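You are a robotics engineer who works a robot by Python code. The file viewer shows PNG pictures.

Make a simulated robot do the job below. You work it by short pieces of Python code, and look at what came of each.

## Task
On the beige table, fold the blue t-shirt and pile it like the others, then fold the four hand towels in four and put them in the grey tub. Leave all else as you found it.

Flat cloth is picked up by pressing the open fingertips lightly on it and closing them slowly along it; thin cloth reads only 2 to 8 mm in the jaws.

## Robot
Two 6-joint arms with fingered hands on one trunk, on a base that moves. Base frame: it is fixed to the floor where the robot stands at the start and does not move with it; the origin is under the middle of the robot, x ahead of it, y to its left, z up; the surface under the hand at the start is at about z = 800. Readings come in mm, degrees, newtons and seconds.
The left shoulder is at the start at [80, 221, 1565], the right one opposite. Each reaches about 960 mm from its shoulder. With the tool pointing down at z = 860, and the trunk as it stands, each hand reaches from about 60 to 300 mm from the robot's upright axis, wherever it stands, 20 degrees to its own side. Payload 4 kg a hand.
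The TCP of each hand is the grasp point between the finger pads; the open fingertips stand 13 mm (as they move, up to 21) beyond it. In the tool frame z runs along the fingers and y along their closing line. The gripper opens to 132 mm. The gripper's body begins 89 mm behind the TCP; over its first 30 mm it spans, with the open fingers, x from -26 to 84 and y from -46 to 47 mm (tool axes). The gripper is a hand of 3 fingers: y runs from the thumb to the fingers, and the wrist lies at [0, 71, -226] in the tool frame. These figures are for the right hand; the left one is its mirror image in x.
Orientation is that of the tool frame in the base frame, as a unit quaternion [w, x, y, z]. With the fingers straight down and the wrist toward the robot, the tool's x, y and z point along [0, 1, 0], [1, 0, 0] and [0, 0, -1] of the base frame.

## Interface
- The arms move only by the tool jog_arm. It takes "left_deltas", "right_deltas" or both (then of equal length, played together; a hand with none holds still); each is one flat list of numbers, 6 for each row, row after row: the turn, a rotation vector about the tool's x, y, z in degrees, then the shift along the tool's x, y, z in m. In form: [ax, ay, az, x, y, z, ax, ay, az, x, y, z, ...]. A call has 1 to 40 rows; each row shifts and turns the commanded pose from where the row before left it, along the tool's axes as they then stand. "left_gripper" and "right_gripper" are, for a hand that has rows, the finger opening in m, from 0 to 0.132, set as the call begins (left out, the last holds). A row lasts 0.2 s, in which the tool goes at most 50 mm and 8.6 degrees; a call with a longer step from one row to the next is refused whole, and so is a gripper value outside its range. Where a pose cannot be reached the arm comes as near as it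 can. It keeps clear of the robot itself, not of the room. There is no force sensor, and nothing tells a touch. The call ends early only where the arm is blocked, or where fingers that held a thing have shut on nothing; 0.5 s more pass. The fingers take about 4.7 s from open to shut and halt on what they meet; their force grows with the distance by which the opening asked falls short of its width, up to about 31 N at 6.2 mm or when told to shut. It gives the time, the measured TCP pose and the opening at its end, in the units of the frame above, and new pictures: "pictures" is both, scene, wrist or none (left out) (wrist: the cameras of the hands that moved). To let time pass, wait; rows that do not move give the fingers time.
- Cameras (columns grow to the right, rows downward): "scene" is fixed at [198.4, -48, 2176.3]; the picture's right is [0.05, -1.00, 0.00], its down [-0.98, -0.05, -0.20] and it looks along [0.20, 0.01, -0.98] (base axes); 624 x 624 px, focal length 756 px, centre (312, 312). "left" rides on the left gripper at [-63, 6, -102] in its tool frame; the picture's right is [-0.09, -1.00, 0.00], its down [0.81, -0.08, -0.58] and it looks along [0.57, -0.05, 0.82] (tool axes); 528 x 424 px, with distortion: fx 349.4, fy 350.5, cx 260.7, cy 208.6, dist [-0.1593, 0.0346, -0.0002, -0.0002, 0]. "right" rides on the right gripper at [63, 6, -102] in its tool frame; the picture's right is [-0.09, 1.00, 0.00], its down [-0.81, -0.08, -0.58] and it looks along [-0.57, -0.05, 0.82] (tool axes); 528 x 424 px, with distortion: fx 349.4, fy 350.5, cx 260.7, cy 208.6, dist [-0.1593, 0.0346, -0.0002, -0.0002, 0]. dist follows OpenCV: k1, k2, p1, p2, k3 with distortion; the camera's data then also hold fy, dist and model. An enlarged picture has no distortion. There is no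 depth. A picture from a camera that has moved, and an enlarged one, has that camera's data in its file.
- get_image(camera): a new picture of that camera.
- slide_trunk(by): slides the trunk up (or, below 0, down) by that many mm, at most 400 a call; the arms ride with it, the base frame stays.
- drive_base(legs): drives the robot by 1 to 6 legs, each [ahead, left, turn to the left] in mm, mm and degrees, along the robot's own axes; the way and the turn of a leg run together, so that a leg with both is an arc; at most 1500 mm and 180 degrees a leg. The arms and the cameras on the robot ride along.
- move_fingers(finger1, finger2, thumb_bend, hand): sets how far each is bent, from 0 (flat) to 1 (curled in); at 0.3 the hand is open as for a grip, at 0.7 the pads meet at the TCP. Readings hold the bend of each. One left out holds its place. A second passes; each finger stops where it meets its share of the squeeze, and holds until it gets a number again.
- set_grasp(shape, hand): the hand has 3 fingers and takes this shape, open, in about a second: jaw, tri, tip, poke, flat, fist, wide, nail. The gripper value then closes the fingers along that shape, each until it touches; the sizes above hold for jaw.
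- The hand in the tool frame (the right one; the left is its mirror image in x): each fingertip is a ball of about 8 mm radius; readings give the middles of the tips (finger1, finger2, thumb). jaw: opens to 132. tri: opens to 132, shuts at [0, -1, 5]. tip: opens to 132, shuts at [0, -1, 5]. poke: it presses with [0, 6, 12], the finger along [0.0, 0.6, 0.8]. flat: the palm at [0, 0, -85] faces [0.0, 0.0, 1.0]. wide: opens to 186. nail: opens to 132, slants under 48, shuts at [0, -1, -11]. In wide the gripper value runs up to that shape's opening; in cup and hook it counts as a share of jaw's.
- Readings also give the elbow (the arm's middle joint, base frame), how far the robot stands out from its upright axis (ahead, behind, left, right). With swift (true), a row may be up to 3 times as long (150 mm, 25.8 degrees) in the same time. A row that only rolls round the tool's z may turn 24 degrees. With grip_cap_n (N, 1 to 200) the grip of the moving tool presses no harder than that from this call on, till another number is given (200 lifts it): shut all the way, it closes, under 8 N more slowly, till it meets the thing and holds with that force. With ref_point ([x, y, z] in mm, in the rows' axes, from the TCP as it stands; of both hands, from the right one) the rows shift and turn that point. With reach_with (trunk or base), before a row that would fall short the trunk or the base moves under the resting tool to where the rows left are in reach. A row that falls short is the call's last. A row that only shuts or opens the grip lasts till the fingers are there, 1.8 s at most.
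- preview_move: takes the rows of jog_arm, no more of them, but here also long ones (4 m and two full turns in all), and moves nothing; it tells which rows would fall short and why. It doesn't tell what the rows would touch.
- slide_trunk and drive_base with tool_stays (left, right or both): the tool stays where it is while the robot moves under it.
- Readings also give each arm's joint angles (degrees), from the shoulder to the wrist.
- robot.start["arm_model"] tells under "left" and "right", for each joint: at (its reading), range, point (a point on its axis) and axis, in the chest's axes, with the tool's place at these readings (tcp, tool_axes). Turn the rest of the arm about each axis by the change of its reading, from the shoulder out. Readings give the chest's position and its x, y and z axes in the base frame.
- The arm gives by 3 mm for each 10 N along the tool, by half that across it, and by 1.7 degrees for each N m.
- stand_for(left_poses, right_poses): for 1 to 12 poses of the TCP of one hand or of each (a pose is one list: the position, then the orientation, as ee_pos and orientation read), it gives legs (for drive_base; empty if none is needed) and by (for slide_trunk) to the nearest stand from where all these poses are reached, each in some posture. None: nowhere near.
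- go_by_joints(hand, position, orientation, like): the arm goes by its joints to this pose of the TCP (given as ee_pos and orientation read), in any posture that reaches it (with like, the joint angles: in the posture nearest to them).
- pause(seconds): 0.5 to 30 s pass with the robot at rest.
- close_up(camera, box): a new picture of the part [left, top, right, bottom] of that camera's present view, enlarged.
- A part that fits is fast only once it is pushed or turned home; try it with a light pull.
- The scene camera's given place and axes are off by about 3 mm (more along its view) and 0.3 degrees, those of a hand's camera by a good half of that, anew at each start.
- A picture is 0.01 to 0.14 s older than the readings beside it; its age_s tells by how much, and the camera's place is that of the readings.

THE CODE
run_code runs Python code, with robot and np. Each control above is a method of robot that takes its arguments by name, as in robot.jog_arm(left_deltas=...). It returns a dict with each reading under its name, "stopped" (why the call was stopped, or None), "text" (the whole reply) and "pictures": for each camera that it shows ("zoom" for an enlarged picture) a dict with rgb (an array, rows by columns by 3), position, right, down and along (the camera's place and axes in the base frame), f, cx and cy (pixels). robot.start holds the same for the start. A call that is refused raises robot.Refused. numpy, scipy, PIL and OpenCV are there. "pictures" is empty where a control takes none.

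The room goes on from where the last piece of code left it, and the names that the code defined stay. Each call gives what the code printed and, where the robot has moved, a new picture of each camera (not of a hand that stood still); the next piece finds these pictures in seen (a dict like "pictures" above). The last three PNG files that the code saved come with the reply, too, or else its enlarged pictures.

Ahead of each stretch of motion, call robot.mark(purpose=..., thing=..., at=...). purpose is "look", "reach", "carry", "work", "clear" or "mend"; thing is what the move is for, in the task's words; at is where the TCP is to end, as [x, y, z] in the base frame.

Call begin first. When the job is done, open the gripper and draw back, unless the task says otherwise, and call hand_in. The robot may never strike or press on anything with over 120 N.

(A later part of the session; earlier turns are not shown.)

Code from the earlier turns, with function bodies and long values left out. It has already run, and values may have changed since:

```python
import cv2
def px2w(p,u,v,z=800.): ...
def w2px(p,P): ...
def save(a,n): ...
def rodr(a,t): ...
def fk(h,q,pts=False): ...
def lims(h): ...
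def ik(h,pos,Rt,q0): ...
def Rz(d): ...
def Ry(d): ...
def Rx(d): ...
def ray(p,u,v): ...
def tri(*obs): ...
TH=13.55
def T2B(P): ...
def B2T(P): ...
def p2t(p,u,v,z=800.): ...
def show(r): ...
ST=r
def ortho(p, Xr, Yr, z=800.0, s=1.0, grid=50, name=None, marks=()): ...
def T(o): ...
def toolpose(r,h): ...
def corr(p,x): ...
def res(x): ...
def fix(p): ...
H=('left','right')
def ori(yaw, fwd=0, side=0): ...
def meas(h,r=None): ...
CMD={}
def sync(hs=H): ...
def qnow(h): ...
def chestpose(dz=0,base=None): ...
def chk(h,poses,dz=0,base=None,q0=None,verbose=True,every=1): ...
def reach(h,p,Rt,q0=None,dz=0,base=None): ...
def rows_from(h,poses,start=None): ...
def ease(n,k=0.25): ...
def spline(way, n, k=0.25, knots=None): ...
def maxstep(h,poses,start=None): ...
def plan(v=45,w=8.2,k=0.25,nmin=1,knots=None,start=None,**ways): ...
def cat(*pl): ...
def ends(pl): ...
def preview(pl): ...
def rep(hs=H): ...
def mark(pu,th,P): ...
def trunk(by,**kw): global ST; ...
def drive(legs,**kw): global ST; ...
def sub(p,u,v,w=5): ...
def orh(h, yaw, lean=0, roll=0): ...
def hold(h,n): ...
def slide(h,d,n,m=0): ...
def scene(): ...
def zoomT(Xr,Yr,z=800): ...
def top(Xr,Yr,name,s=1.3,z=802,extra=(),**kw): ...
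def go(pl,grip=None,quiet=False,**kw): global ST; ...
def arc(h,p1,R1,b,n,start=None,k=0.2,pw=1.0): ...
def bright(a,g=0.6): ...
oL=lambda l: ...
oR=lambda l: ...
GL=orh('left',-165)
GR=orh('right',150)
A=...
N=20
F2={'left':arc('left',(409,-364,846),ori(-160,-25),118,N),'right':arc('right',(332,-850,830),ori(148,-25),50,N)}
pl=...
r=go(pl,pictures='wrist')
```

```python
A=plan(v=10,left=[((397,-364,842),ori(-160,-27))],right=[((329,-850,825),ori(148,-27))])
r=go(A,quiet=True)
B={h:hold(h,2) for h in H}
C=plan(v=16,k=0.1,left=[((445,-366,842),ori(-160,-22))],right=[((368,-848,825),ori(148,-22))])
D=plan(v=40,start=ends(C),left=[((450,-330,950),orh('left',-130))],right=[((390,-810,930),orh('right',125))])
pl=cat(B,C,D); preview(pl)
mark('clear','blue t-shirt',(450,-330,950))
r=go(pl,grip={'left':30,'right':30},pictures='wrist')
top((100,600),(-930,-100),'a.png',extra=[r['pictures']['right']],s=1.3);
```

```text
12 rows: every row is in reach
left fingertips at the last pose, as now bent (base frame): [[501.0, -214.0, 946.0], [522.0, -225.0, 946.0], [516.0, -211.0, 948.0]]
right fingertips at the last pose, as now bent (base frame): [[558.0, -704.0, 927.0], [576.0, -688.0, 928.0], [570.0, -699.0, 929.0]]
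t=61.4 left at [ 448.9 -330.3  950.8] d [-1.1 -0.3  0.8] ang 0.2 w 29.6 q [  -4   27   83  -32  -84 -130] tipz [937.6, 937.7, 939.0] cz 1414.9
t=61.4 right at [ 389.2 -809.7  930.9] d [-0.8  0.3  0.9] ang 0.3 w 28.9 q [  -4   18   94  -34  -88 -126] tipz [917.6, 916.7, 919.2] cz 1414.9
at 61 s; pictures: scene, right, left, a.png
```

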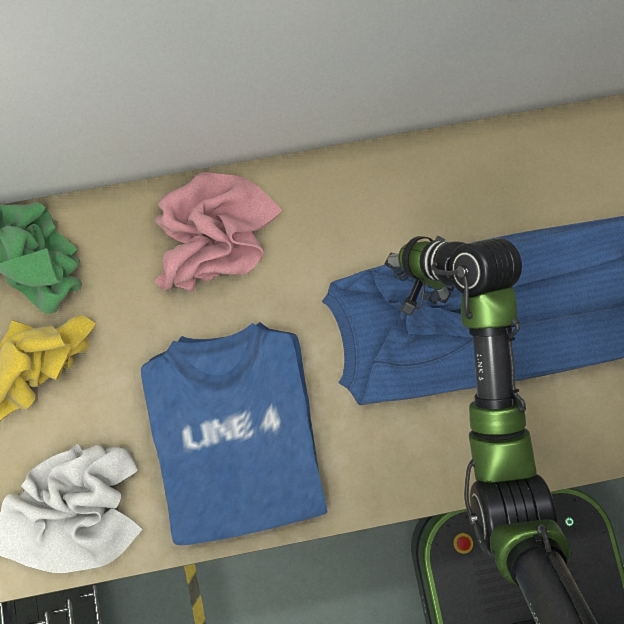

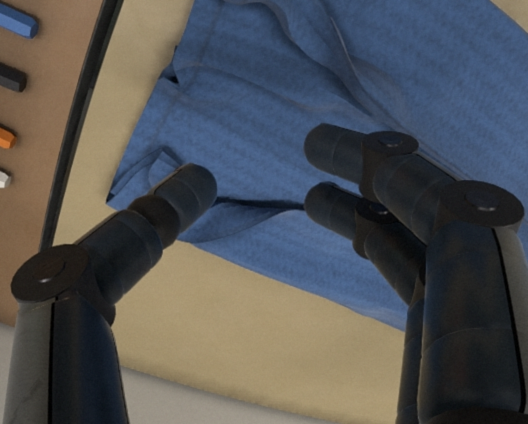

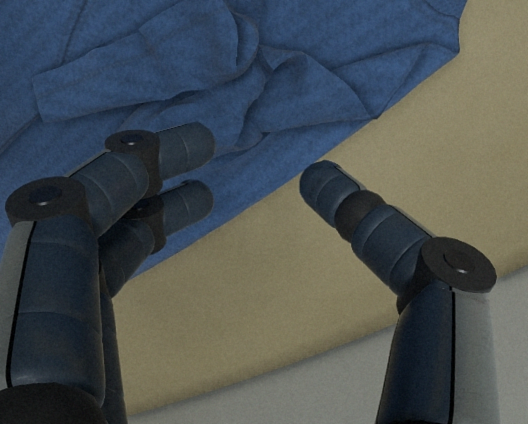

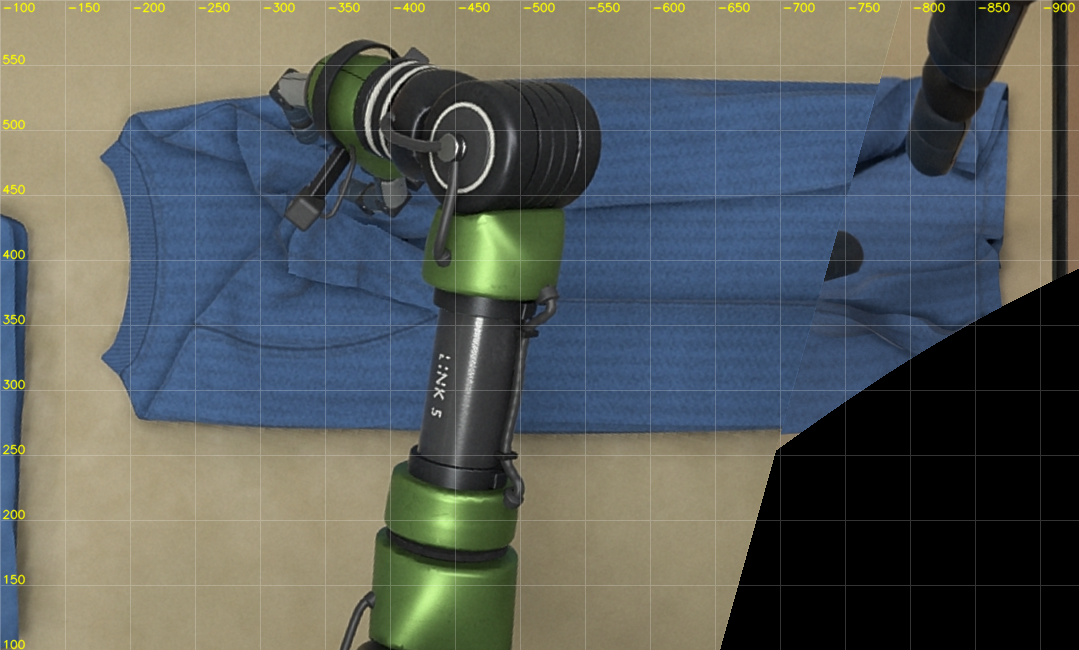

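```python
a=robot.close_up(camera='right',box=[90,0,430,273])['pictures']['zoom']
save(cv2.resize(bright(a['rgb']),None,fx=1.8,fy=1.8,interpolation=cv2.INTER_CUBIC),'a.png')
o=ortho([scene(),seen['right']],(230,580),(-920,-600),z=805,s=2.5); save(bright(o),'b.png')
```

```text
at 61 s; pictures: a.png, b.png
```

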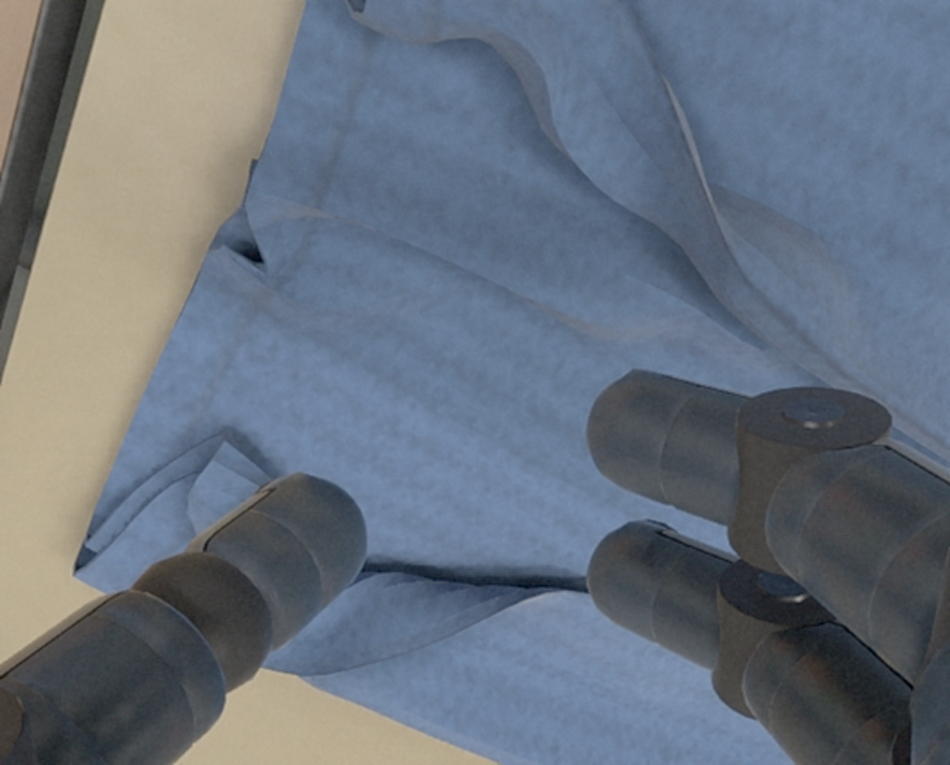

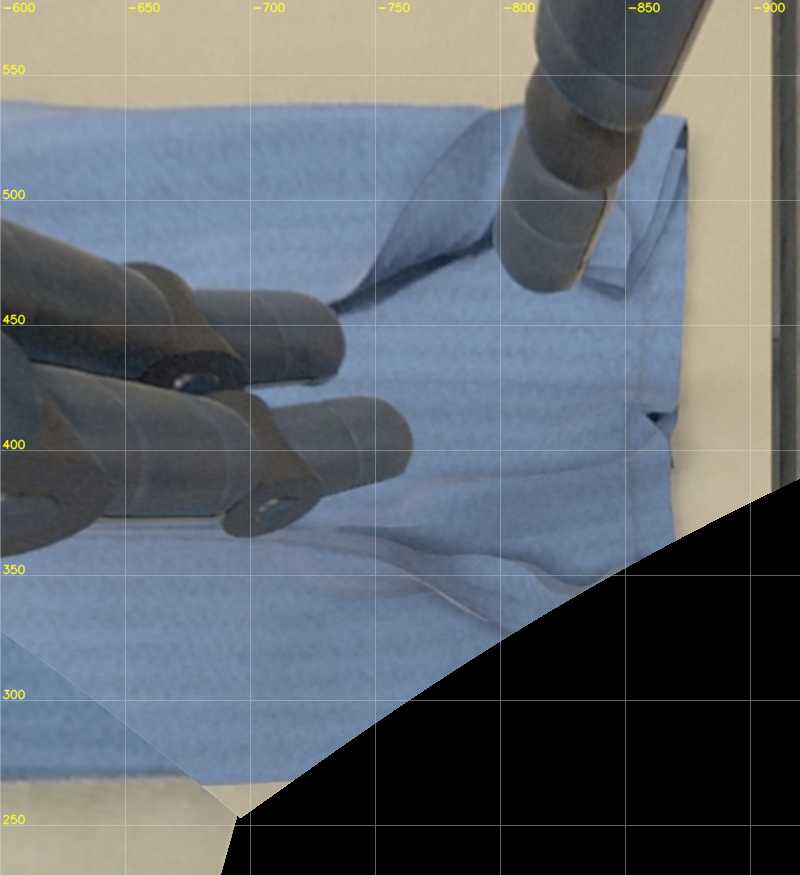

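```python
def segd(a,b,c,d):
    t=np.linspace(0,1,12)[:,None]; P=a+t*(b-a); Q=c+t*(d-c)
    return np.linalg.norm(P[:,None]-Q[None],axis=2).min()
def caps(h,q,c,A):
    p,Rt,P=fk(h,q,True); W=lambda x:c+A@x; sx=1 if h=='right' else -1
    Tt=lambda v:W(p+Rt@np.array(v,float))
    return [(W(P[1]),W(P[2]),62),(W(P[2]),W(P[3]),62),(W(P[3]),W(P[4]),45),(W(P[4]),W(P[4]),68),(W(P[4]),Tt([0,15,-150]),45),(Tt([0,0,-150]),Tt([0,0,-95]),42),(Tt([0,0,-95]),Tt([0,0,0]),28),(Tt([sx*20,6,-130]),Tt([sx*68,6,-108]),20)]
def clear2(ql,qr,dz=0,base=None):
    c,A=chestpose(dz,base); a=caps('left',ql,c,A); b=caps('right',qr,c,A)
    return min(segd(x[0],x[1],y[0],y[1])-x[2]-y[2] for x in a for y in b)
def wallgap(h,q,dz=0,base=None):
    c,A=chestpose(dz,base); return 783-max(max(x[0][0],x[1][0])+x[2] for x in caps(h,q,c,A))
def chk2(pl,base=None,q0=None,every=1,dz=0):
    Q={};E={}
    for h in pl: Q[h],E[h]=chk(h,pl[h],dz,base,None if q0 is None else q0[h],verbose=False)
    n=len(next(iter(pl.values())))
    for i in range(n):
        if i%every==0 or i==n-1 or any(E[h][i]>1 for h in pl):
            s=' | '.join(f"{np.round(pl[h][i][0]).astype(int).tolist()} e{E[h][i]:.0f} {Q[h][i].round().astype(int).tolist()} wall{wallgap(h,Q[h][i],dz,base):.0f}" for h in pl)
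            qq={h:(Q[h][i] if h in pl else qnow(h)) for h in H}
            print(i,s,'gap %.0f'%clear2(qq['left'],qq['right'],dz,base))
    return {h:Q[h][-1] for h in pl}
S2={'left':np.array([0,10,90,40,-90,95.]),'right':np.array([0,10,90,40,-90,95.])}
for cz in (1565,1500):
  for yl,yr in ((80,-80),(100,-100)):
    print('cz',cz,yl,yr)
    f=lambda Y,z,s:{'left':[((495,Y,z),ori(yl,0,s))],'right':[((297,Y,z),ori(yr,0,s))]}
    chk2(cat(f(-220,815,0),f(-290,960,0),f(-380,1050,0)),base=(-10,-220,0,cz),q0=S2)
    chk2(cat(f(-680,1050,0),f(-760,970,20),f(-838,840,35)),base=(-10,-520,0,cz),q0=S2)
```

```text
cz 1565 80 -80
0 [495, -220, 815] e0 [-19, 22, 40, 45, -63, 77] wall200 | [297, -220, 815] e0 [-32, -10, 80, 43, -61, 94] wall398 gap 68
1 [495, -290, 960] e0 [-27, 17, 73, 39, -80, 103] wall200 | [297, -290, 960] e0 [-19, -20, 114, 40, -87, 99] wall398 gap 68
2 [495, -380, 1050] e0 [-35, 25, 76, 36, -83, 117] wall200 | [297, -380, 1050] e0 [2, -21, 129, 43, -112, 94] wall398 gap 68
0 [495, -680, 1050] e0 [-35, 25, 76, 36, -83, 117] wall200 | [297, -680, 1050] e0 [2, -21, 129, 43, -112, 94] wall398 gap 68
1 [495, -760, 970] e14 [-47, 55, 12, 22, -57, 118] wall208 | [297, -760, 970] e40 [28, -17, 106, 51, -115, 65] wall394 gap 57
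2 [495, -838, 840] e149 [-54, 49, 12, 13, -47, 125] wall275 | [297, -838, 840] e22 [50, 20, 27, 36, -115, 21] wall389 gap 88
cz 1565 100 -100
0 [495, -220, 815] e0 [-20, 17, 48, 45, -52, 96] wall202 | [297, -220, 815] e0 [-35, -13, 83, 39, -47, 114] wall400 gap 71
1 [495, -290, 960] e0 [-28, 14, 78, 33, -68, 122] wall202 | [297, -290, 960] e0 [-21, -23, 116, 35, -73, 116] wall400 gap 71
2 [495, -380, 1050] e0 [-37, 22, 81, 27, -74, 136] wall202 | [297, -380, 1050] e0 [2, -25, 132, 40, -99, 107] wall400 gap 71
0 [495, -680, 1050] e0 [-37, 22, 81, 27, -74, 136] wall202 | [297, -680, 1050] e0 [2, -25, 132, 40, -99, 107] wall400 gap 71
1 [495, -760, 970] e2 [-49, 54, 12, 11, -48, 142] wall203 | [297, -760, 970] e1 [37, -17, 107, 56, -115, 78] wall400 gap 70
2 [495, -838, 840] e140 [-55, 48, 12, 0, -39, 151] wall270 | [297, -838, 840] e8 [52, 8, 48, 48, -115, 46] wall397 gap 96
cz 1500 80 -80
0 [495, -220, 815] e0 [-19, 15, 62, 41, -75, 89] wall200 | [297, -220, 815] e0 [-32, -13, 95, 39, -69, 102] wall398 gap 68
1 [495, -290, 960] e0 [-27, 17, 84, 38, -88, 110] wall200 | [297, -290, 960] e0 [-19, -19, 124, 40, -96, 106] wall398 gap 68
2 [495, -380, 1050] e0 [-35, 27, 84, 36, -92, 123] wall200 | [297, -380, 1050] e20 [-1, -20, 138, 44, -115, 103] wall404 gap 75
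0 [495, -680, 1050] e0 [-35, 27, 84, 36, -92, 123] wall200 | [297, -680, 1050] e20 [-1, -20, 138, 44, -115, 103] wall404 gap 75
1 [495, -760, 970] e0 [-47, 49, 34, 19, -74, 124] wall200 | [297, -760, 970] e63 [25, -20, 118, 55, -115, 75] wall394 gap 71
2 [495, -838, 840] e119 [-54, 53, 12, 11, -53, 128] wall262 | [297, -838, 840] e65 [50, 35, 2, 34, -113, 15] wall373 gap 97
cz 1500 100 -100
0 [495, -220, 815] e0 [-20, 11, 68, 39, -63, 107] wall202 | [297, -220, 815] e0 [-35, -16, 98, 33, -55, 122] wall400 gap 71
1 [495, -290, 960] e0 [-28, 14, 89, 31, -78, 128] wall202 | [297, -290, 960] e0 [-21, -23, 127, 34, -82, 123] wall400 gap 69
2 [495, -380, 1050] e0 [-37, 24, 89, 26, -83, 141] wall202 | [297, -380, 1050] e0 [2, -21, 141, 42, -108, 116] wall400 gap 71
0 [495, -680, 1050] e0 [-37, 24, 89, 26, -83, 141] wall202 | [297, -680, 1050] e0 [2, -21, 141, 42, -108, 116] wall400 gap 71
1 [495, -760, 970] e0 [-49, 44, 44, 9, -69, 146] wall202 | [297, -760, 970] e22 [33, -19, 119, 59, -115, 89] wall396 gap 66
2 [495, -838, 840] e110 [-56, 52, 12, -1, -45, 152] wall257 | [297, -838, 840] e50 [48, -1, 71, 56, -115, 62] wall381 gap 63
at 61 s; pictures: none, as the robot has not moved
```

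```python
for hd,cz,yl,yr in ((-25,1480,70,-110),(-25,1450,60,-120),(-35,1480,60,-120)):
    print('hd',hd,cz,yl,yr)
    f=lambda Y,z,s,fw=0:{'left':[((495,Y,z),ori(yl,fw,s))],'right':[((297,Y,z),ori(yr,fw,s))]}
    chk2(cat(f(-220,815,0),f(-290,920,0),f(-390,1020,0)),base=(-10,-230,hd,cz),q0=S2)
    chk2(cat(f(-680,1020,0),f(-760,940,20),f(-838,840,30)),base=(-10,-520,hd,cz),q0=S2)
```

```text
hd -25 1480 70 -110
0 [495, -220, 815] e0 [11, 0, 85, 40, -90, 82] wall196 | [297, -220, 815] e0 [-55, -4, 89, 30, -57, 130] wall404 gap 50
1 [495, -290, 920] e0 [1, 3, 100, 40, -97, 101] wall196 | [297, -290, 920] e0 [-45, -9, 112, 31, -77, 130] wall404 gap 56
2 [495, -390, 1020] e0 [-10, 14, 103, 39, -101, 119] wall196 | [297, -390, 1020] e0 [-26, -7, 128, 38, -101, 125] wall404 gap 77
0 [495, -680, 1020] e0 [-10, 14, 103, 39, -101, 119] wall196 | [297, -680, 1020] e0 [-26, -7, 128, 38, -101, 125] wall404 gap 77
1 [495, -760, 940] e0 [-24, 28, 69, 22, -92, 123] wall196 | [297, -760, 940] e0 [1, -7, 107, 61, -105, 102] wall404 gap 77
2 [495, -838, 840] e40 [-31, 51, 12, 18, -61, 120] wall221 | [297, -838, 840] e0 [15, 5, 73, 62, -109, 79] wall404 gap 71
hd -25 1450 60 -120
0 [495, -220, 815] e0 [11, 1, 89, 39, -100, 78] wall185 | [297, -220, 815] e0 [-57, -5, 96, 21, -56, 146] wall410 gap 36
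1 [495, -290, 920] e0 [1, 5, 102, 42, -107, 97] wall185 | [297, -290, 920] e0 [-46, -9, 117, 25, -76, 142] wall410 gap 50
2 [495, -390, 1020] e0 [-10, 17, 104, 43, -110, 114] wall185 | [297, -390, 1020] e0 [-28, -6, 133, 33, -100, 136] wall410 gap 85
0 [495, -680, 1020] e0 [-10, 17, 104, 43, -110, 114] wall185 | [297, -680, 1020] e0 [-28, -6, 133, 33, -100, 136] wall410 gap 85
1 [495, -760, 940] e0 [-24, 31, 70, 25, -100, 117] wall185 | [297, -760, 940] e0 [1, -8, 114, 60, -101, 114] wall410 gap 85
2 [495, -838, 840] e35 [-30, 54, 12, 20, -69, 112] wall207 | [297, -838, 840] e0 [15, 2, 83, 64, -106, 92] wall410 gap 81
hd -35 1480 60 -120
0 [495, -220, 815] e0 [25, -3, 89, 38, -99, 72] wall185 | [297, -220, 815] e0 [-63, 0, 85, 26, -53, 138] wall410 gap 35
1 [495, -290, 920] e0 [14, -1, 104, 41, -106, 92] wall185 | [297, -290, 920] e0 [-53, -5, 108, 27, -73, 137] wall410 gap 42
2 [495, -390, 1020] e0 [1, 10, 108, 43, -109, 112] wall185 | [297, -390, 1020] e0 [-36, -3, 123, 34, -96, 132] wall410 gap 82
0 [495, -680, 1020] e0 [1, 10, 108, 43, -109, 112] wall185 | [297, -680, 1020] e0 [-36, -3, 123, 34, -96, 132] wall410 gap 82
1 [495, -760, 940] e0 [-13, 23, 76, 25, -100, 116] wall185 | [297, -760, 940] e0 [-11, -3, 103, 59, -97, 110] wall410 gap 85
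2 [495, -838, 840] e20 [-21, 50, 12, 20, -67, 112] wall197 | [297, -838, 840] e0 [3, 9, 68, 64, -101, 87] wall410 gap 82
at 61 s; pictures: none, as the robot has not moved
```

```python
def stand():
    x,y,hd=ST['robot x, y, heading']; b=B2T([x,y,0]); return np.array([b[0],b[1],hd-TH,ST['chest position'][2]])
def via_stand(pose,goal,frm=None):
    # the pose to take now, so that it becomes `pose` once base and trunk are at `goal`
    s=stand() if frm is None else np.array(frm,float); p,Rt=pose; M=Rz(s[2]-goal[2])
    return M@(np.asarray(p,float)-[goal[0],goal[1],goal[3]])+[s[0],s[1],s[3]], M@Rt
def legs_to(goal,turn_first=False):
    s=stand(); d=np.array([goal[0]-s[0],goal[1]-s[1],0]); t=goal[2]-s[2]
    if abs(t)<1.0: return [[*map(float,(Rz(-s[2])@d)[:2]),0.]]
    # one arc with a constant twist
    th=np.radians(t); v=Rz(-s[2]-t/2)@d*(th/2)/np.sin(th/2); return [[float(v[0]),float(v[1]),float(t)]]
f=lambda Y,z,s,yl=70,yr=-105,fw=0:{'left':[((495,Y,z),ori(yl,fw,s))],'right':[((297,Y,z),ori(yr,fw,s))]}
G=(0,-240,-15,1490)
chk2(cat(f(-220,815,0),f(-220,940,0),f(-220,1060,0,75,-115)),base=G,q0=S2)
chk2(cat(f(-405,1060,0,75,-115),f(-520,960,20,75,-115),f(-614,840,30,70,-110)),base=(0,-425,-15,1490),q0=S2)
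s1=stand()+[0,0,0,75]
hl=via_stand(((495,-220,890),ori(70)),G,s1); hr=via_stand(((297,-220,890),ori(-105)),G,s1); print(hl[0],hr[0])
st={h:(CMD[h][0]+[0,0,75],CMD[h][1]) for h in H}
TR=plan(start=st,knots=[0,1,2,3,4],w=8.4,k=0.1,left=[((400,-330,1000),ori(-76,12)),((350,-340,970),ori(-22,22)),((300,-370,930),ori(31,16)),hl],right=[((300,-780,980),ori(71,12)),((210,-730,950),ori(17,22)),((120,-620,915),ori(-36,16)),hr])
print(len(TR['left'])); chk2(TR,dz=75,every=3);
```

```text
0 [495, -220, 815] e0 [0, 4, 79, 40, -88, 82] wall196 | [297, -220, 815] e0 [-51, -8, 92, 30, -55, 130] wall402 gap 60
1 [495, -220, 940] e0 [0, 3, 101, 41, -104, 96] wall196 | [297, -220, 940] e0 [-51, -9, 114, 25, -74, 140] wall402 gap 24
2 [495, -220, 1060] e2 [0, 8, 116, 45, -115, 114] wall201 | [297, -220, 1060] e0 [-53, -4, 130, 17, -90, 158] wall407 gap 19
0 [495, -405, 1060] e2 [0, 8, 116, 45, -115, 114] wall201 | [297, -405, 1060] e0 [-53, -4, 130, 17, -90, 158] wall407 gap 19
1 [495, -520, 960] e0 [-23, 17, 88, 21, -100, 120] wall201 | [297, -520, 960] e0 [-15, -21, 121, 55, -80, 119] wall407 gap 79
2 [495, -614, 840] e0 [-34, 45, 19, 16, -68, 115] wall196 | [297, -614, 840] e0 [11, -12, 89, 66, -97, 84] wall404 gap 77
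[ 253.60357647 -417.58739645  889.9       ] [  62.48508029 -469.33409119  889.9       ]
29
0 [447, -330, 1024] e0 [-4, 27, 82, -33, -85, -126] wall295 | [384, -809, 1004] e0 [-5, 18, 93, -35, -89, -123] wall358 gap 234
3 [427, -330, 1014] e0 [-5, 25, 84, -38, -94, -106] wall324 | [348, -798, 994] e0 [-7, 13, 98, -40, -100, -102] wall401 gap 214
6 [405, -330, 1003] e0 [-6, 22, 86, -41, -105, -84] wall343 | [309, -784, 983] e0 [-10, 8, 102, -41, -112, -78] wall433 gap 196
7 [397, -330, 999] e0 [-6, 21, 86, -40, -108, -76] wall347 | [295, -778, 979] e5 [-10, 7, 103, -39, -115, -70] wall444 gap 198
8 [390, -331, 995] e0 [-5, 21, 87, -37, -112, -69] wall351 | [282, -772, 975] e19 [-10, 4, 105, -36, -115, -61] wall461 gap 213
9 [383, -332, 990] e0 [-5, 20, 88, -35, -115, -62] wall356 | [269, -766, 970] e31 [-9, 1, 107, -31, -115, -52] wall479 gap 228
10 [376, -333, 986] e11 [-4, 18, 89, -31, -115, -54] wall364 | [256, -759, 966] e40 [-9, -2, 109, -26, -115, -42] wall496 gap 241
11 [368, -335, 982] e22 [-3, 16, 90, -27, -115, -45] wall374 | [243, -752, 962] e46 [-10, -5, 110, -21, -115, -32] wall510 gap 250
12 [361, -337, 977] e29 [-2, 14, 91, -22, -115, -37] wall385 | [230, -744, 957] e47 [-11, -8, 112, -16, -115, -22] wall525 gap 250
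13 [354, -339, 972] e33 [-2, 12, 92, -18, -115, -28] wall394 | [217, -735, 952] e46 [-12, -10, 114, -11, -115, -10] wall539 gap 247
14 [346, -341, 967] e39 [-1, 11, 93, -13, -115, -19] wall401 | [203, -725, 948] e44 [-14, -12, 115, -5, -115, 1] wall554 gap 242
15 [339, -344, 962] e45 [-1, 10, 92, -8, -115, -11] wall407 | [190, -712, 942] e43 [-16, -13, 115, 1, -115, 12] wall569 gap 234
16 [332, -348, 956] e48 [-1, 9, 92, -2, -115, -2] wall412 | [175, -697, 937] e37 [-18, -14, 115, 7, -115, 23] wall576 gap 217
17 [324, -353, 950] e48 [0, 9, 92, 3, -115, 7] wall416 | [161, -681, 932] e26 [-20, -14, 116, 14, -115, 34] wall580 gap 202
18 [317, -358, 944] e45 [0, 8, 92, 9, -115, 15] wall421 | [148, -663, 926] e11 [-22, -13, 116, 19, -115, 44] wall581 gap 188
19 [310, -363, 938] e39 [0, 7, 93, 14, -115, 24] wall425 | [135, -645, 921] e0 [-23, -13, 116, 24, -113, 54] wall585 gap 178
20 [302, -368, 932] e30 [1, 7, 94, 20, -115, 32] wall428 | [124, -626, 917] e0 [-26, -15, 116, 28, -107, 63] wall598 gap 169
21 [295, -374, 926] e21 [1, 7, 94, 24, -115, 41] wall429 | [113, -608, 912] e0 [-29, -15, 116, 30, -101, 73] wall607 gap 154
22 [288, -380, 920] e10 [1, 7, 94, 28, -115, 50] wall429 | [104, -588, 908] e0 [-33, -15, 115, 32, -96, 83] wall614 gap 140
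24 [275, -393, 909] e0 [1, 6, 94, 34, -111, 66] wall434 | [86, -545, 900] e0 [-40, -14, 112, 33, -84, 104] wall628 gap 100
27 [256, -414, 892] e0 [0, 3, 94, 40, -100, 87] wall440 | [65, -480, 891] e0 [-50, -10, 107, 28, -68, 132] wall631 gap 41
28 [254, -418, 890] e0 [0, 2, 94, 40, -98, 90] wall441 | [62, -469, 890] e0 [-51, -9, 106, 26, -66, 137] wall633 gap 33
at 61 s; pictures: none, as the robot has not moved
```

```python
G=(5,-190,-12,1490)
chk2(cat(f(-220,815,0,75,-100),f(-220,940,0,75,-100),f(-220,1055,0,80,-110)),base=G,q0=S2)
chk2(cat(f(-410,1055,0,80,-110),f(-520,960,18,75,-110),f(-614,840,28,70,-105,4)),base=(5,-380,-12,1490),q0=S2)
hl=via_stand(((495,-220,890),ori(75)),G,s1); hr=via_stand(((297,-220,890),ori(-100)),G,s1); print(hl[0],hr[0])
TR=plan(start=st,knots=[0,1,2,3,4],w=8.5,k=0.08,left=[((410,-340,980),ori(-76,18)),((370,-370,940),ori(-22,34)),((320,-420,910),ori(31,24)),hl],right=[((320,-780,970),ori(71,18)),((240,-730,930),ori(17,34)),((140,-630,905),ori(-36,20)),hr])
print(len(TR['left'])); chk2(TR,dz=75,every=4);
```

```text
0 [495, -220, 815] e0 [-11, 7, 75, 40, -79, 91] wall201 | [297, -220, 815] e0 [-40, -14, 97, 35, -61, 117] wall400 gap 71
1 [495, -220, 940] e0 [-11, 6, 98, 40, -96, 105] wall201 | [297, -220, 940] e0 [-40, -15, 119, 31, -79, 129] wall400 gap 53
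2 [495, -220, 1055] e0 [-11, 10, 113, 41, -107, 121] wall200 | [297, -220, 1055] e0 [-42, -10, 135, 24, -92, 148] wall404 gap 45
0 [495, -410, 1055] e0 [-11, 10, 113, 41, -107, 121] wall200 | [297, -410, 1055] e0 [-42, -10, 135, 24, -92, 148] wall404 gap 45
1 [495, -520, 960] e0 [-30, 22, 81, 22, -95, 122] wall201 | [297, -520, 960] e0 [-2, -22, 122, 57, -91, 109] wall404 gap 77
2 [495, -614, 840] e15 [-40, 49, 12, 16, -58, 117] wall216 | [297, -614, 840] e0 [24, -12, 90, 62, -107, 72] wall408 gap 67
[ 266.37239718 -492.45586773  889.9       ] [  72.8076095  -534.12927618  889.9       ]
30
0 [447, -330, 1022] e0 [-4, 27, 82, -33, -84, -126] wall295 | [386, -809, 1003] e0 [-5, 18, 93, -35, -89, -123] wall357 gap 234
4 [426, -334, 997] e0 [-5, 22, 85, -39, -93, -95] wall329 | [349, -794, 984] e0 [-7, 11, 98, -40, -100, -92] wall406 gap 207
8 [404, -343, 973] e0 [-7, 18, 87, -37, -104, -63] wall351 | [308, -774, 964] e0 [-11, 4, 103, -36, -111, -58] wall447 gap 188
12 [382, -360, 950] e0 [-6, 13, 91, -22, -108, -32] wall373 | [264, -747, 940] e0 [-12, -4, 109, -19, -113, -22] wall491 gap 203
16 [357, -382, 931] e0 [-6, 9, 93, -5, -111, -1] wall398 | [213, -707, 922] e0 [-17, -10, 113, 1, -113, 16] wall542 gap 190
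20 [328, -411, 914] e0 [-5, 8, 93, 16, -110, 29] wall425 | [154, -647, 908] e0 [-23, -14, 114, 22, -106, 52] wall588 gap 150
24 [299, -446, 901] e0 [-7, 7, 91, 31, -103, 63] wall432 | [110, -592, 898] e0 [-32, -15, 114, 32, -90, 88] wall615 gap 95
28 [270, -487, 891] e0 [-10, 5, 90, 39, -91, 96] wall428 | [76, -540, 891] e0 [-40, -15, 111, 32, -73, 121] wall621 gap 66
29 [266, -492, 890] e0 [-10, 5, 90, 40, -89, 99] wall428 | [73, -534, 890] e0 [-41, -15, 111, 32, -71, 125] wall622 gap 61
at 61 s; pictures: none, as the robot has not moved
```

```python
mark('reach','blue t-shirt',(495,-220,890))
trunk(75)
TR=plan(knots=[0,1,2,3,4],w=8.5,k=0.08,left=[((410,-340,980),ori(-76,18)),((370,-370,940),ori(-22,34)),((320,-420,910),ori(31,24)),hl],right=[((320,-780,970),ori(71,18)),((240,-730,930),ori(17,34)),((140,-630,905),ori(-36,20)),hr])
pv=preview(TR)
if 'every row is in reach' in pv['text']:
    r=go(TR,grip={'left':34,'right':34},pictures='both')
    top((100,600),(-930,-100),'a.png',s=1.3)
    lg=legs_to(G); print(lg); drive(lg)
```

```text
None
t=62.8 left at [ 448.8 -330.7 1025.6] d [0. 0. 0.] ang 0.0 w 29.6 q [  -4   27   83  -32  -84 -130] tipz [1012.4, 1012.4, 1013.8] cz 1489.3
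t=62.8 right at [ 388.6 -810.  1005.5] d [0. 0. 0.] ang 0.0 w 28.9 q [  -4   18   94  -34  -88 -127] tipz [992.3, 991.2, 993.8] cz 1489.3
30 rows: every row is in reach
left fingertips at the last pose, as now bent (base frame): [[381.0, -391.0, 885.0], [358.0, -395.0, 885.0], [378.0, -439.0, 886.0]]
right fingertips at the last pose, as now bent (base frame): [[214.0, -521.0, 885.0], [191.0, -527.0, 884.0], [190.0, -479.0, 886.0]]
t=69.4 left at [ 266.2 -491.6  890.1] d [-0.1  0.9  0.2] ang 0.1 w 33.1 q [-10   5  91  40 -90 100] tipz [877.2, 877.2, 877.8] cz 1489.3
t=69.4 right at [  72.7 -533.4  890.9] d [-0.2  0.8  1. ] ang 0.3 w 32.4 q [-41 -15 112  32 -72 125] tipz [877.7, 876.7, 878.1] cz 1489.3
[[184.17512631420718, 398.1270296117085, -12.149999999999999]]
t 72.6 stopped None
left [ 496.6 -220.5  890.4] w 33.1 q [-10.4, 4.6, 0.0, 91.5, 39.5, -89.6, 99.6]
right [ 298.6 -220.5  890.7] w 32.4 q [-41.0, -15.3, 0.0, 111.6, 32.0, -71.7, 125.3]
base [   5.8 -193.5] 1.3 chest z 1489.3
at 73 s; pictures: scene, right, left, a.png
```

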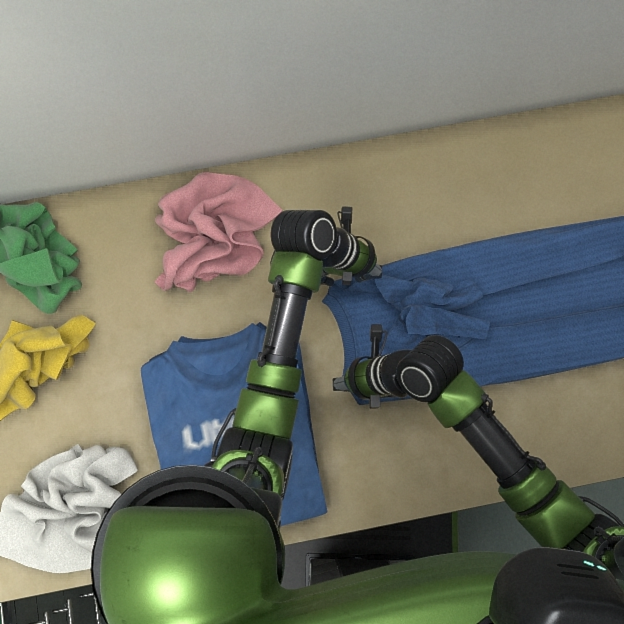

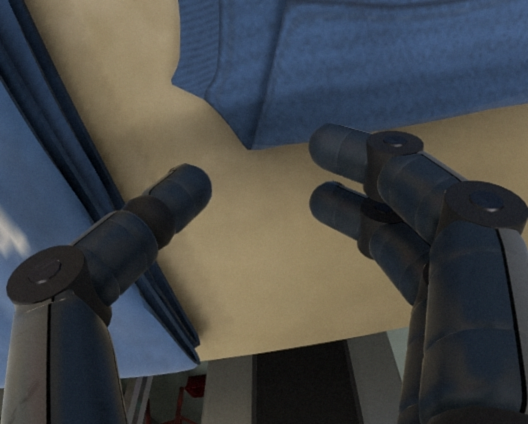

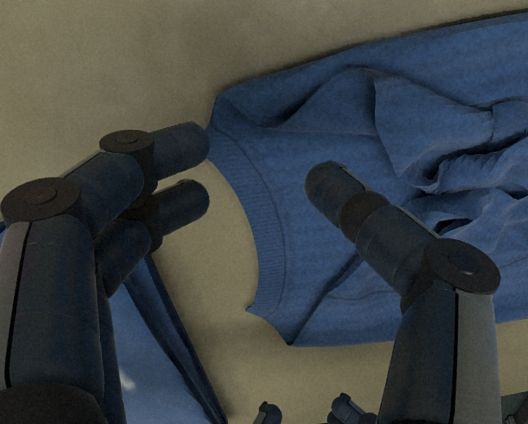

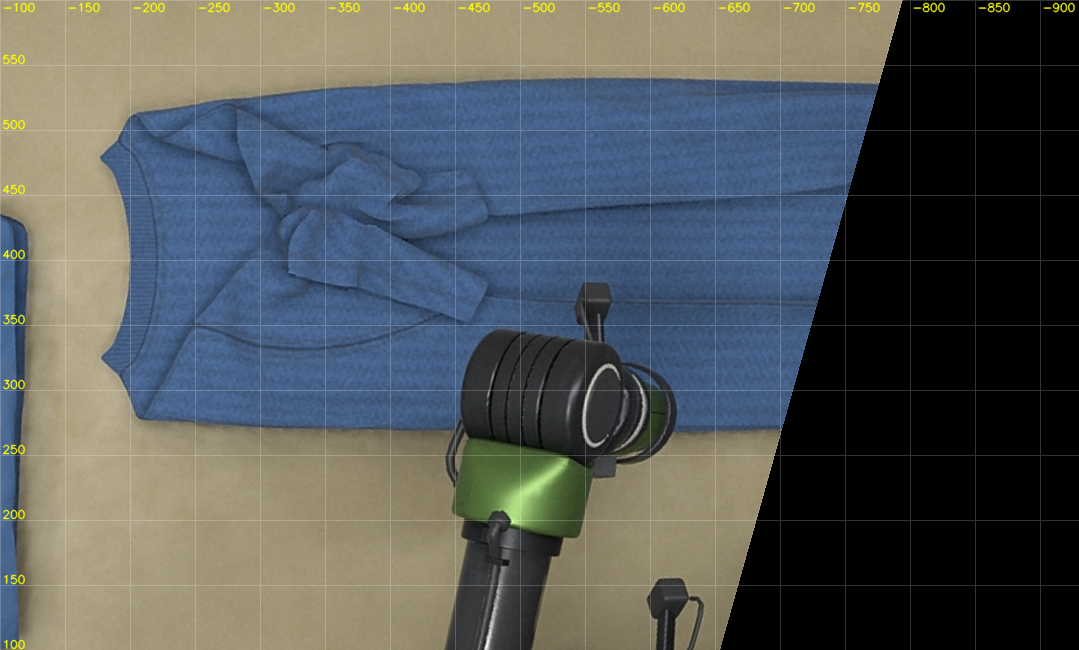

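```python
print(p2t(seen['right'],249,149,804),p2t(seen['left'],217,96,806))
GL=ori(78); GR=ori(-98)
A=plan(v=28,k=0.3,left=[((497,-221,824),GL)],right=[((294,-228,824),GR)])
pl=cat(A,{'left':[(np.array([497,-221,814.5]),GL)],'right':[(np.array([294,-228,814.5]),GR)]})
mark('reach','blue t-shirt',(497,-221,814.5))
r=go(pl,pictures='wrist'); a=np.hstack([bright(r['pictures'][h]['rgb']) for h in H])
mark('work','blue t-shirt',(497,-234,814.5))
r=go({h:slide(h,[0,-13,0],6,2) for h in H},grip={'left':0,'right':0},pictures='wrist')
save(np.vstack([a,np.hstack([bright(r['pictures'][h]['rgb']) for h in H])]),'a.png')
```

```text
[ 274.38540986 -207.62802582  804.        ] [ 506.70581801 -197.95485733  806.        ]
t=74.0 left at [ 497.3 -222.9  817.9] d [ 0.3 -1.9  3.4] ang 0.4 w 33.5 q [-10   6  78  41 -78  94] tipz [804.9, 804.8, 805.5] cz 1489.6
t=74.0 right at [ 293.9 -228.8  817.3] d [-0.1 -0.8  2.8] ang 0.3 w 33.1 q [-40 -15  99  36 -63 115] tipz [804.2, 804.5, 804.4] cz 1489.6
t=76.3 left at [ 497.1 -234.9  815.1] d [ 0.1 -0.9  0.6] ang 0.2 w 0.0 q [-12   7  76  40 -77  95] tipz [804.9, 804.9, 808.3] cz 1489.3
t=76.3 right at [ 294.8 -241.4  817.9] d [ 0.8 -0.4  3.4] ang 0.3 w 0.0 q [-38 -16 100  36 -64 113] tipz [804.6, 803.5, 804.6] cz 1489.3
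at 76 s; pictures: scene, right, left, a.png
```

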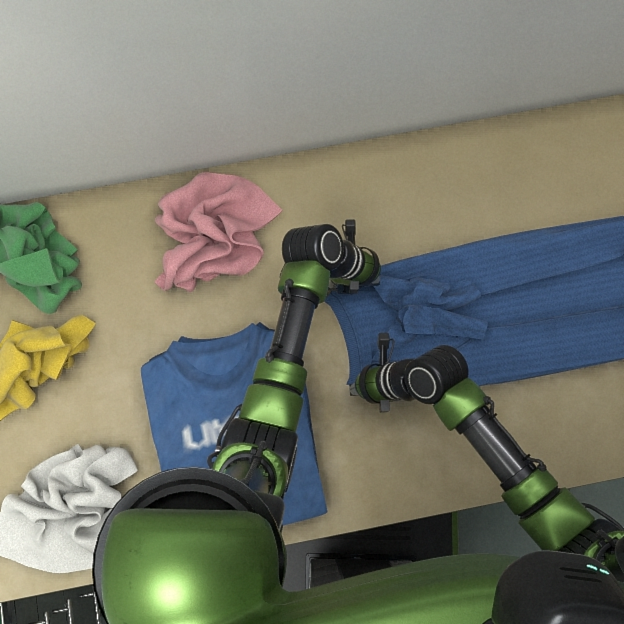

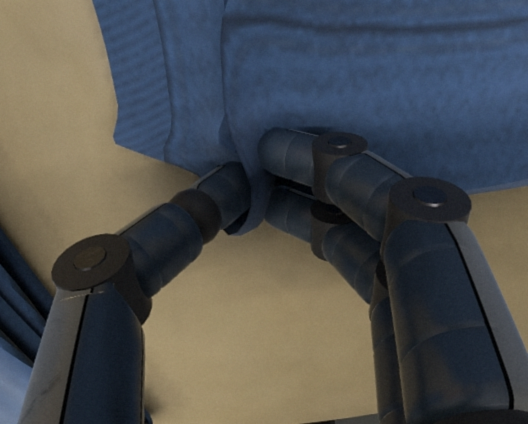

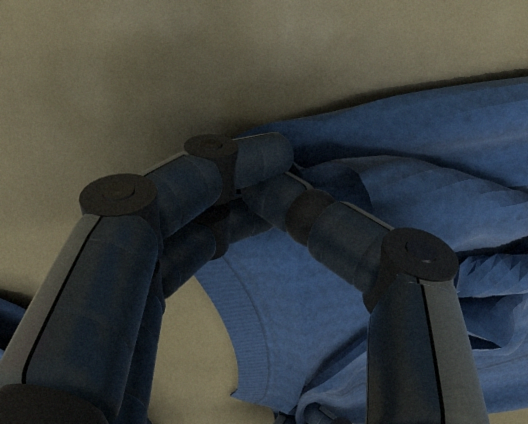

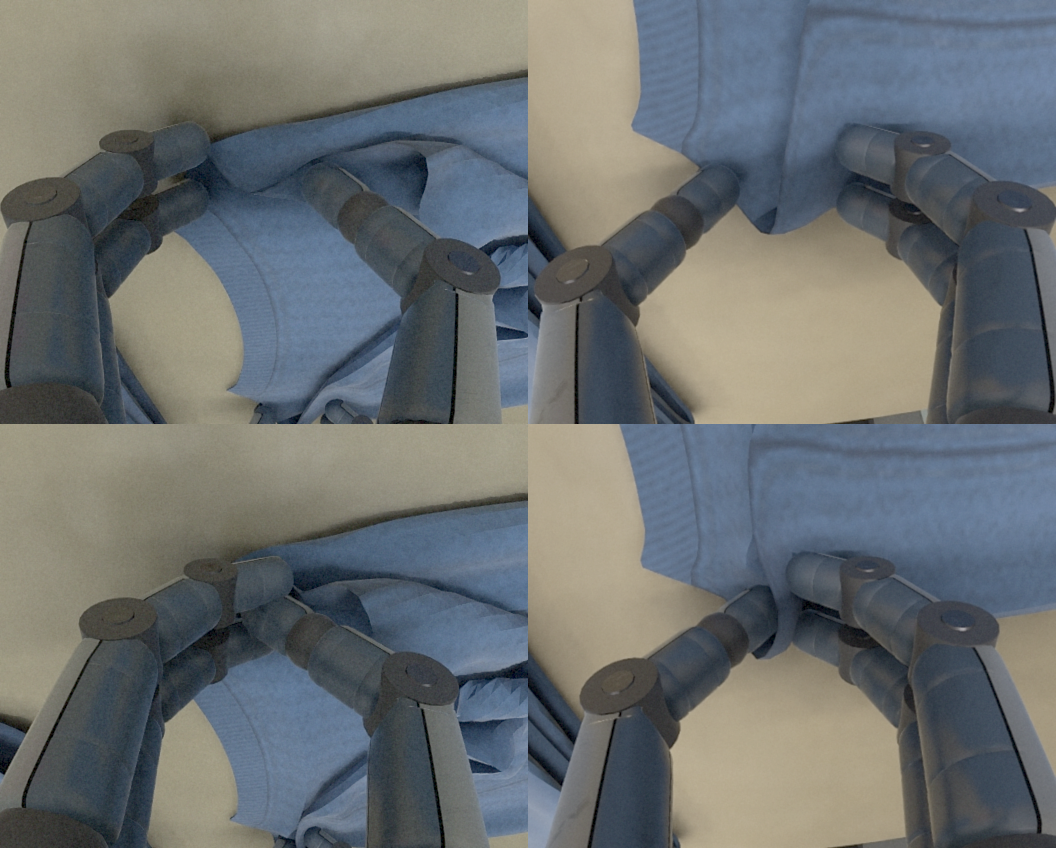

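```python
print(ST['left_fingertips'],ST['left_bend'],ST['right_fingertips'],ST['right_bend'])
b=robot.close_up(camera='left',box=[150,90,390,283])['pictures']['zoom']
save(cv2.resize(bright(b['rgb'],0.5),None,fx=1.7,fy=1.7,interpolation=cv2.INTER_CUBIC),'a.png')
zz=zoomT((400,600),(-330,-130)); save(bright(zz['rgb']),'b.png')
```

```text
[[-11.6, -3.1, 2.2], [12.1, -1.8, 2.2], [0.2, -1.9, -1.2]] [0.75, 0.75, 0.8] [[11.6, 7.5, 5.4], [-12.1, 7.2, 6.4], [-0.7, -9.4, 5.3]] [0.7, 0.7, 0.7]
at 76 s; pictures: a.png, b.png
```

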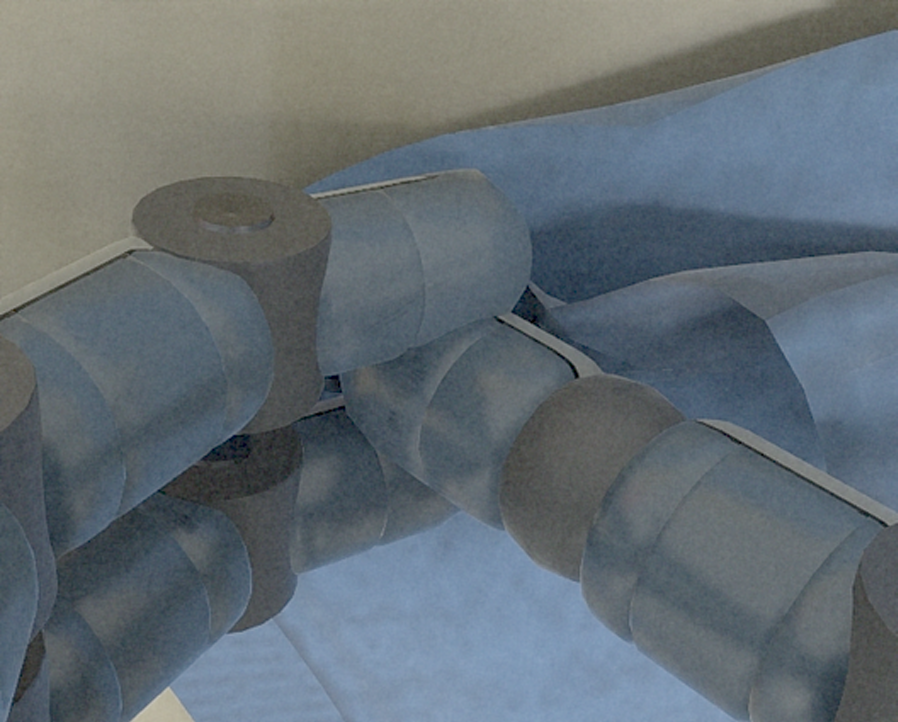

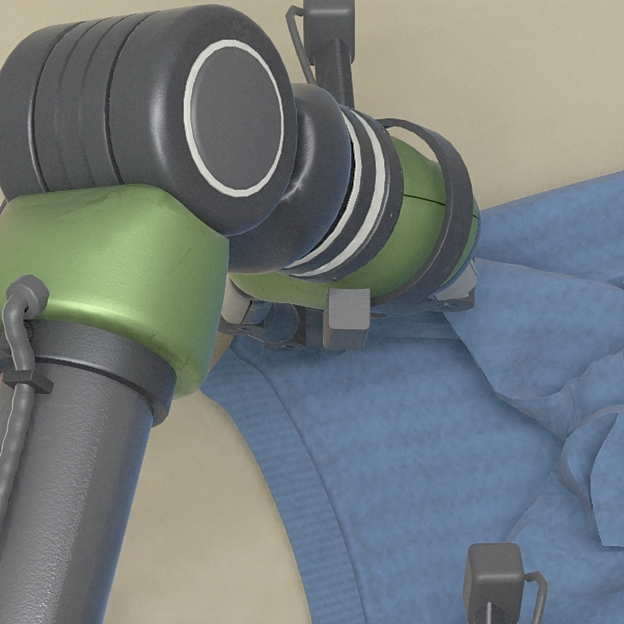

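```python
GL=ori(84)
mark('mend','blue t-shirt',(492,-229,813))
pl={'left':[(np.array([497,-234,826.]),ori(79))]+spline([(np.array([497,-234,826.]),ori(79)),(np.array([492,-229,828.]),GL)],5)+[(np.array([492,-229,819.]),GL),(np.array([492,-229,813.]),GL)]}
r=go(pl,grip={'left':38},pictures='wrist'); a=bright(r['pictures']['left']['rgb'])
r=go({'left':slide('left',[0,-12,0],7,1)},grip={'left':0},pictures='wrist')
save(np.hstack([a,bright(r['pictures']['left']['rgb'])]),'a.png'); print(ST['left_fingertips'],ST['left_bend'])
```

```text
t=78.6 left at [ 492.3 -230.9  817.9] d [ 0.3 -1.9  4.9] ang 0.4 w 37.8 q [-12   4  79  40 -74 100] tipz [804.2, 804.0, 806.2] cz 1489.6
t=81.0 left at [ 492.  -242.2  816.3] d [ 0.  -1.2  3.3] ang 0.4 w 8.2 q [-14   5  78  40 -72 101] tipz [805.4, 805.9, 807.3] cz 1489.3
[[-11.8, -1.5, 2.9], [12.0, -5.0, 2.4], [-1.1, -15.7, 1.1]] [0.74, 0.75, 0.63]
at 81 s; pictures: scene, left, a.png
```

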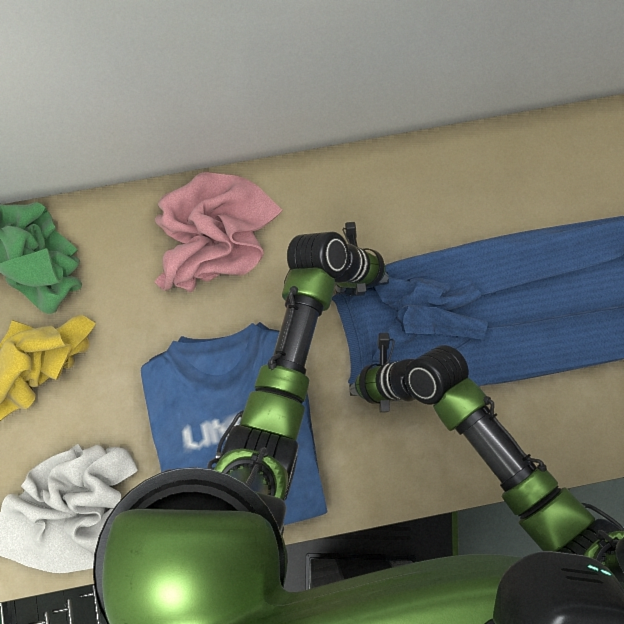

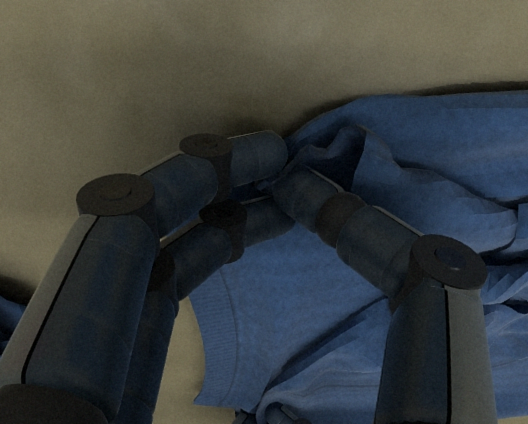

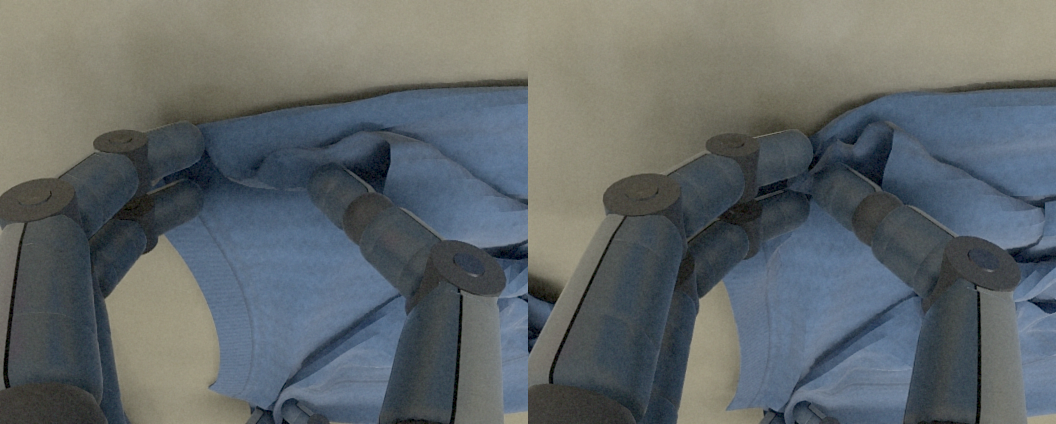

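```python
mark('work','blue t-shirt',(495,-230,1055))
pl=plan(v=25,left=[((495,-238,900),ori(80))],right=[((293,-238,900),ori(-101))])
r=go(pl,pictures='wrist'); print(ST['left_fingertips'],ST['left_bend'],ST['right_bend'])
save(np.hstack([bright(r['pictures'][h]['rgb']) for h in H]),'a.png')
zz=zoomT((230,600),(-500,-130)); save(bright(zz['rgb']),'b.png')
```

```text
t=83.0 left at [ 495.2 -238.4  900.3] d [ 0.2 -0.4  0.3] ang 0.4 w 6.6 q [-13   4  93  39 -86 106] tipz [889.4, 891.9, 893.1] cz 1489.3
t=83.0 right at [ 292.9 -238.7  899.9] d [-0.1 -0.7 -0.1] ang 0.2 w 0.0 q [-39 -18 115  32 -73 124] tipz [887.2, 886.9, 888.4] cz 1489.3
[[-11.8, -1.5, 2.9], [12.0, -10.1, 0.4], [0.1, -14.8, -0.7]] [0.74, 0.78, 0.63] [0.7, 0.7, 0.7]
at 83 s; pictures: scene, right, left, a.png, b.png
```

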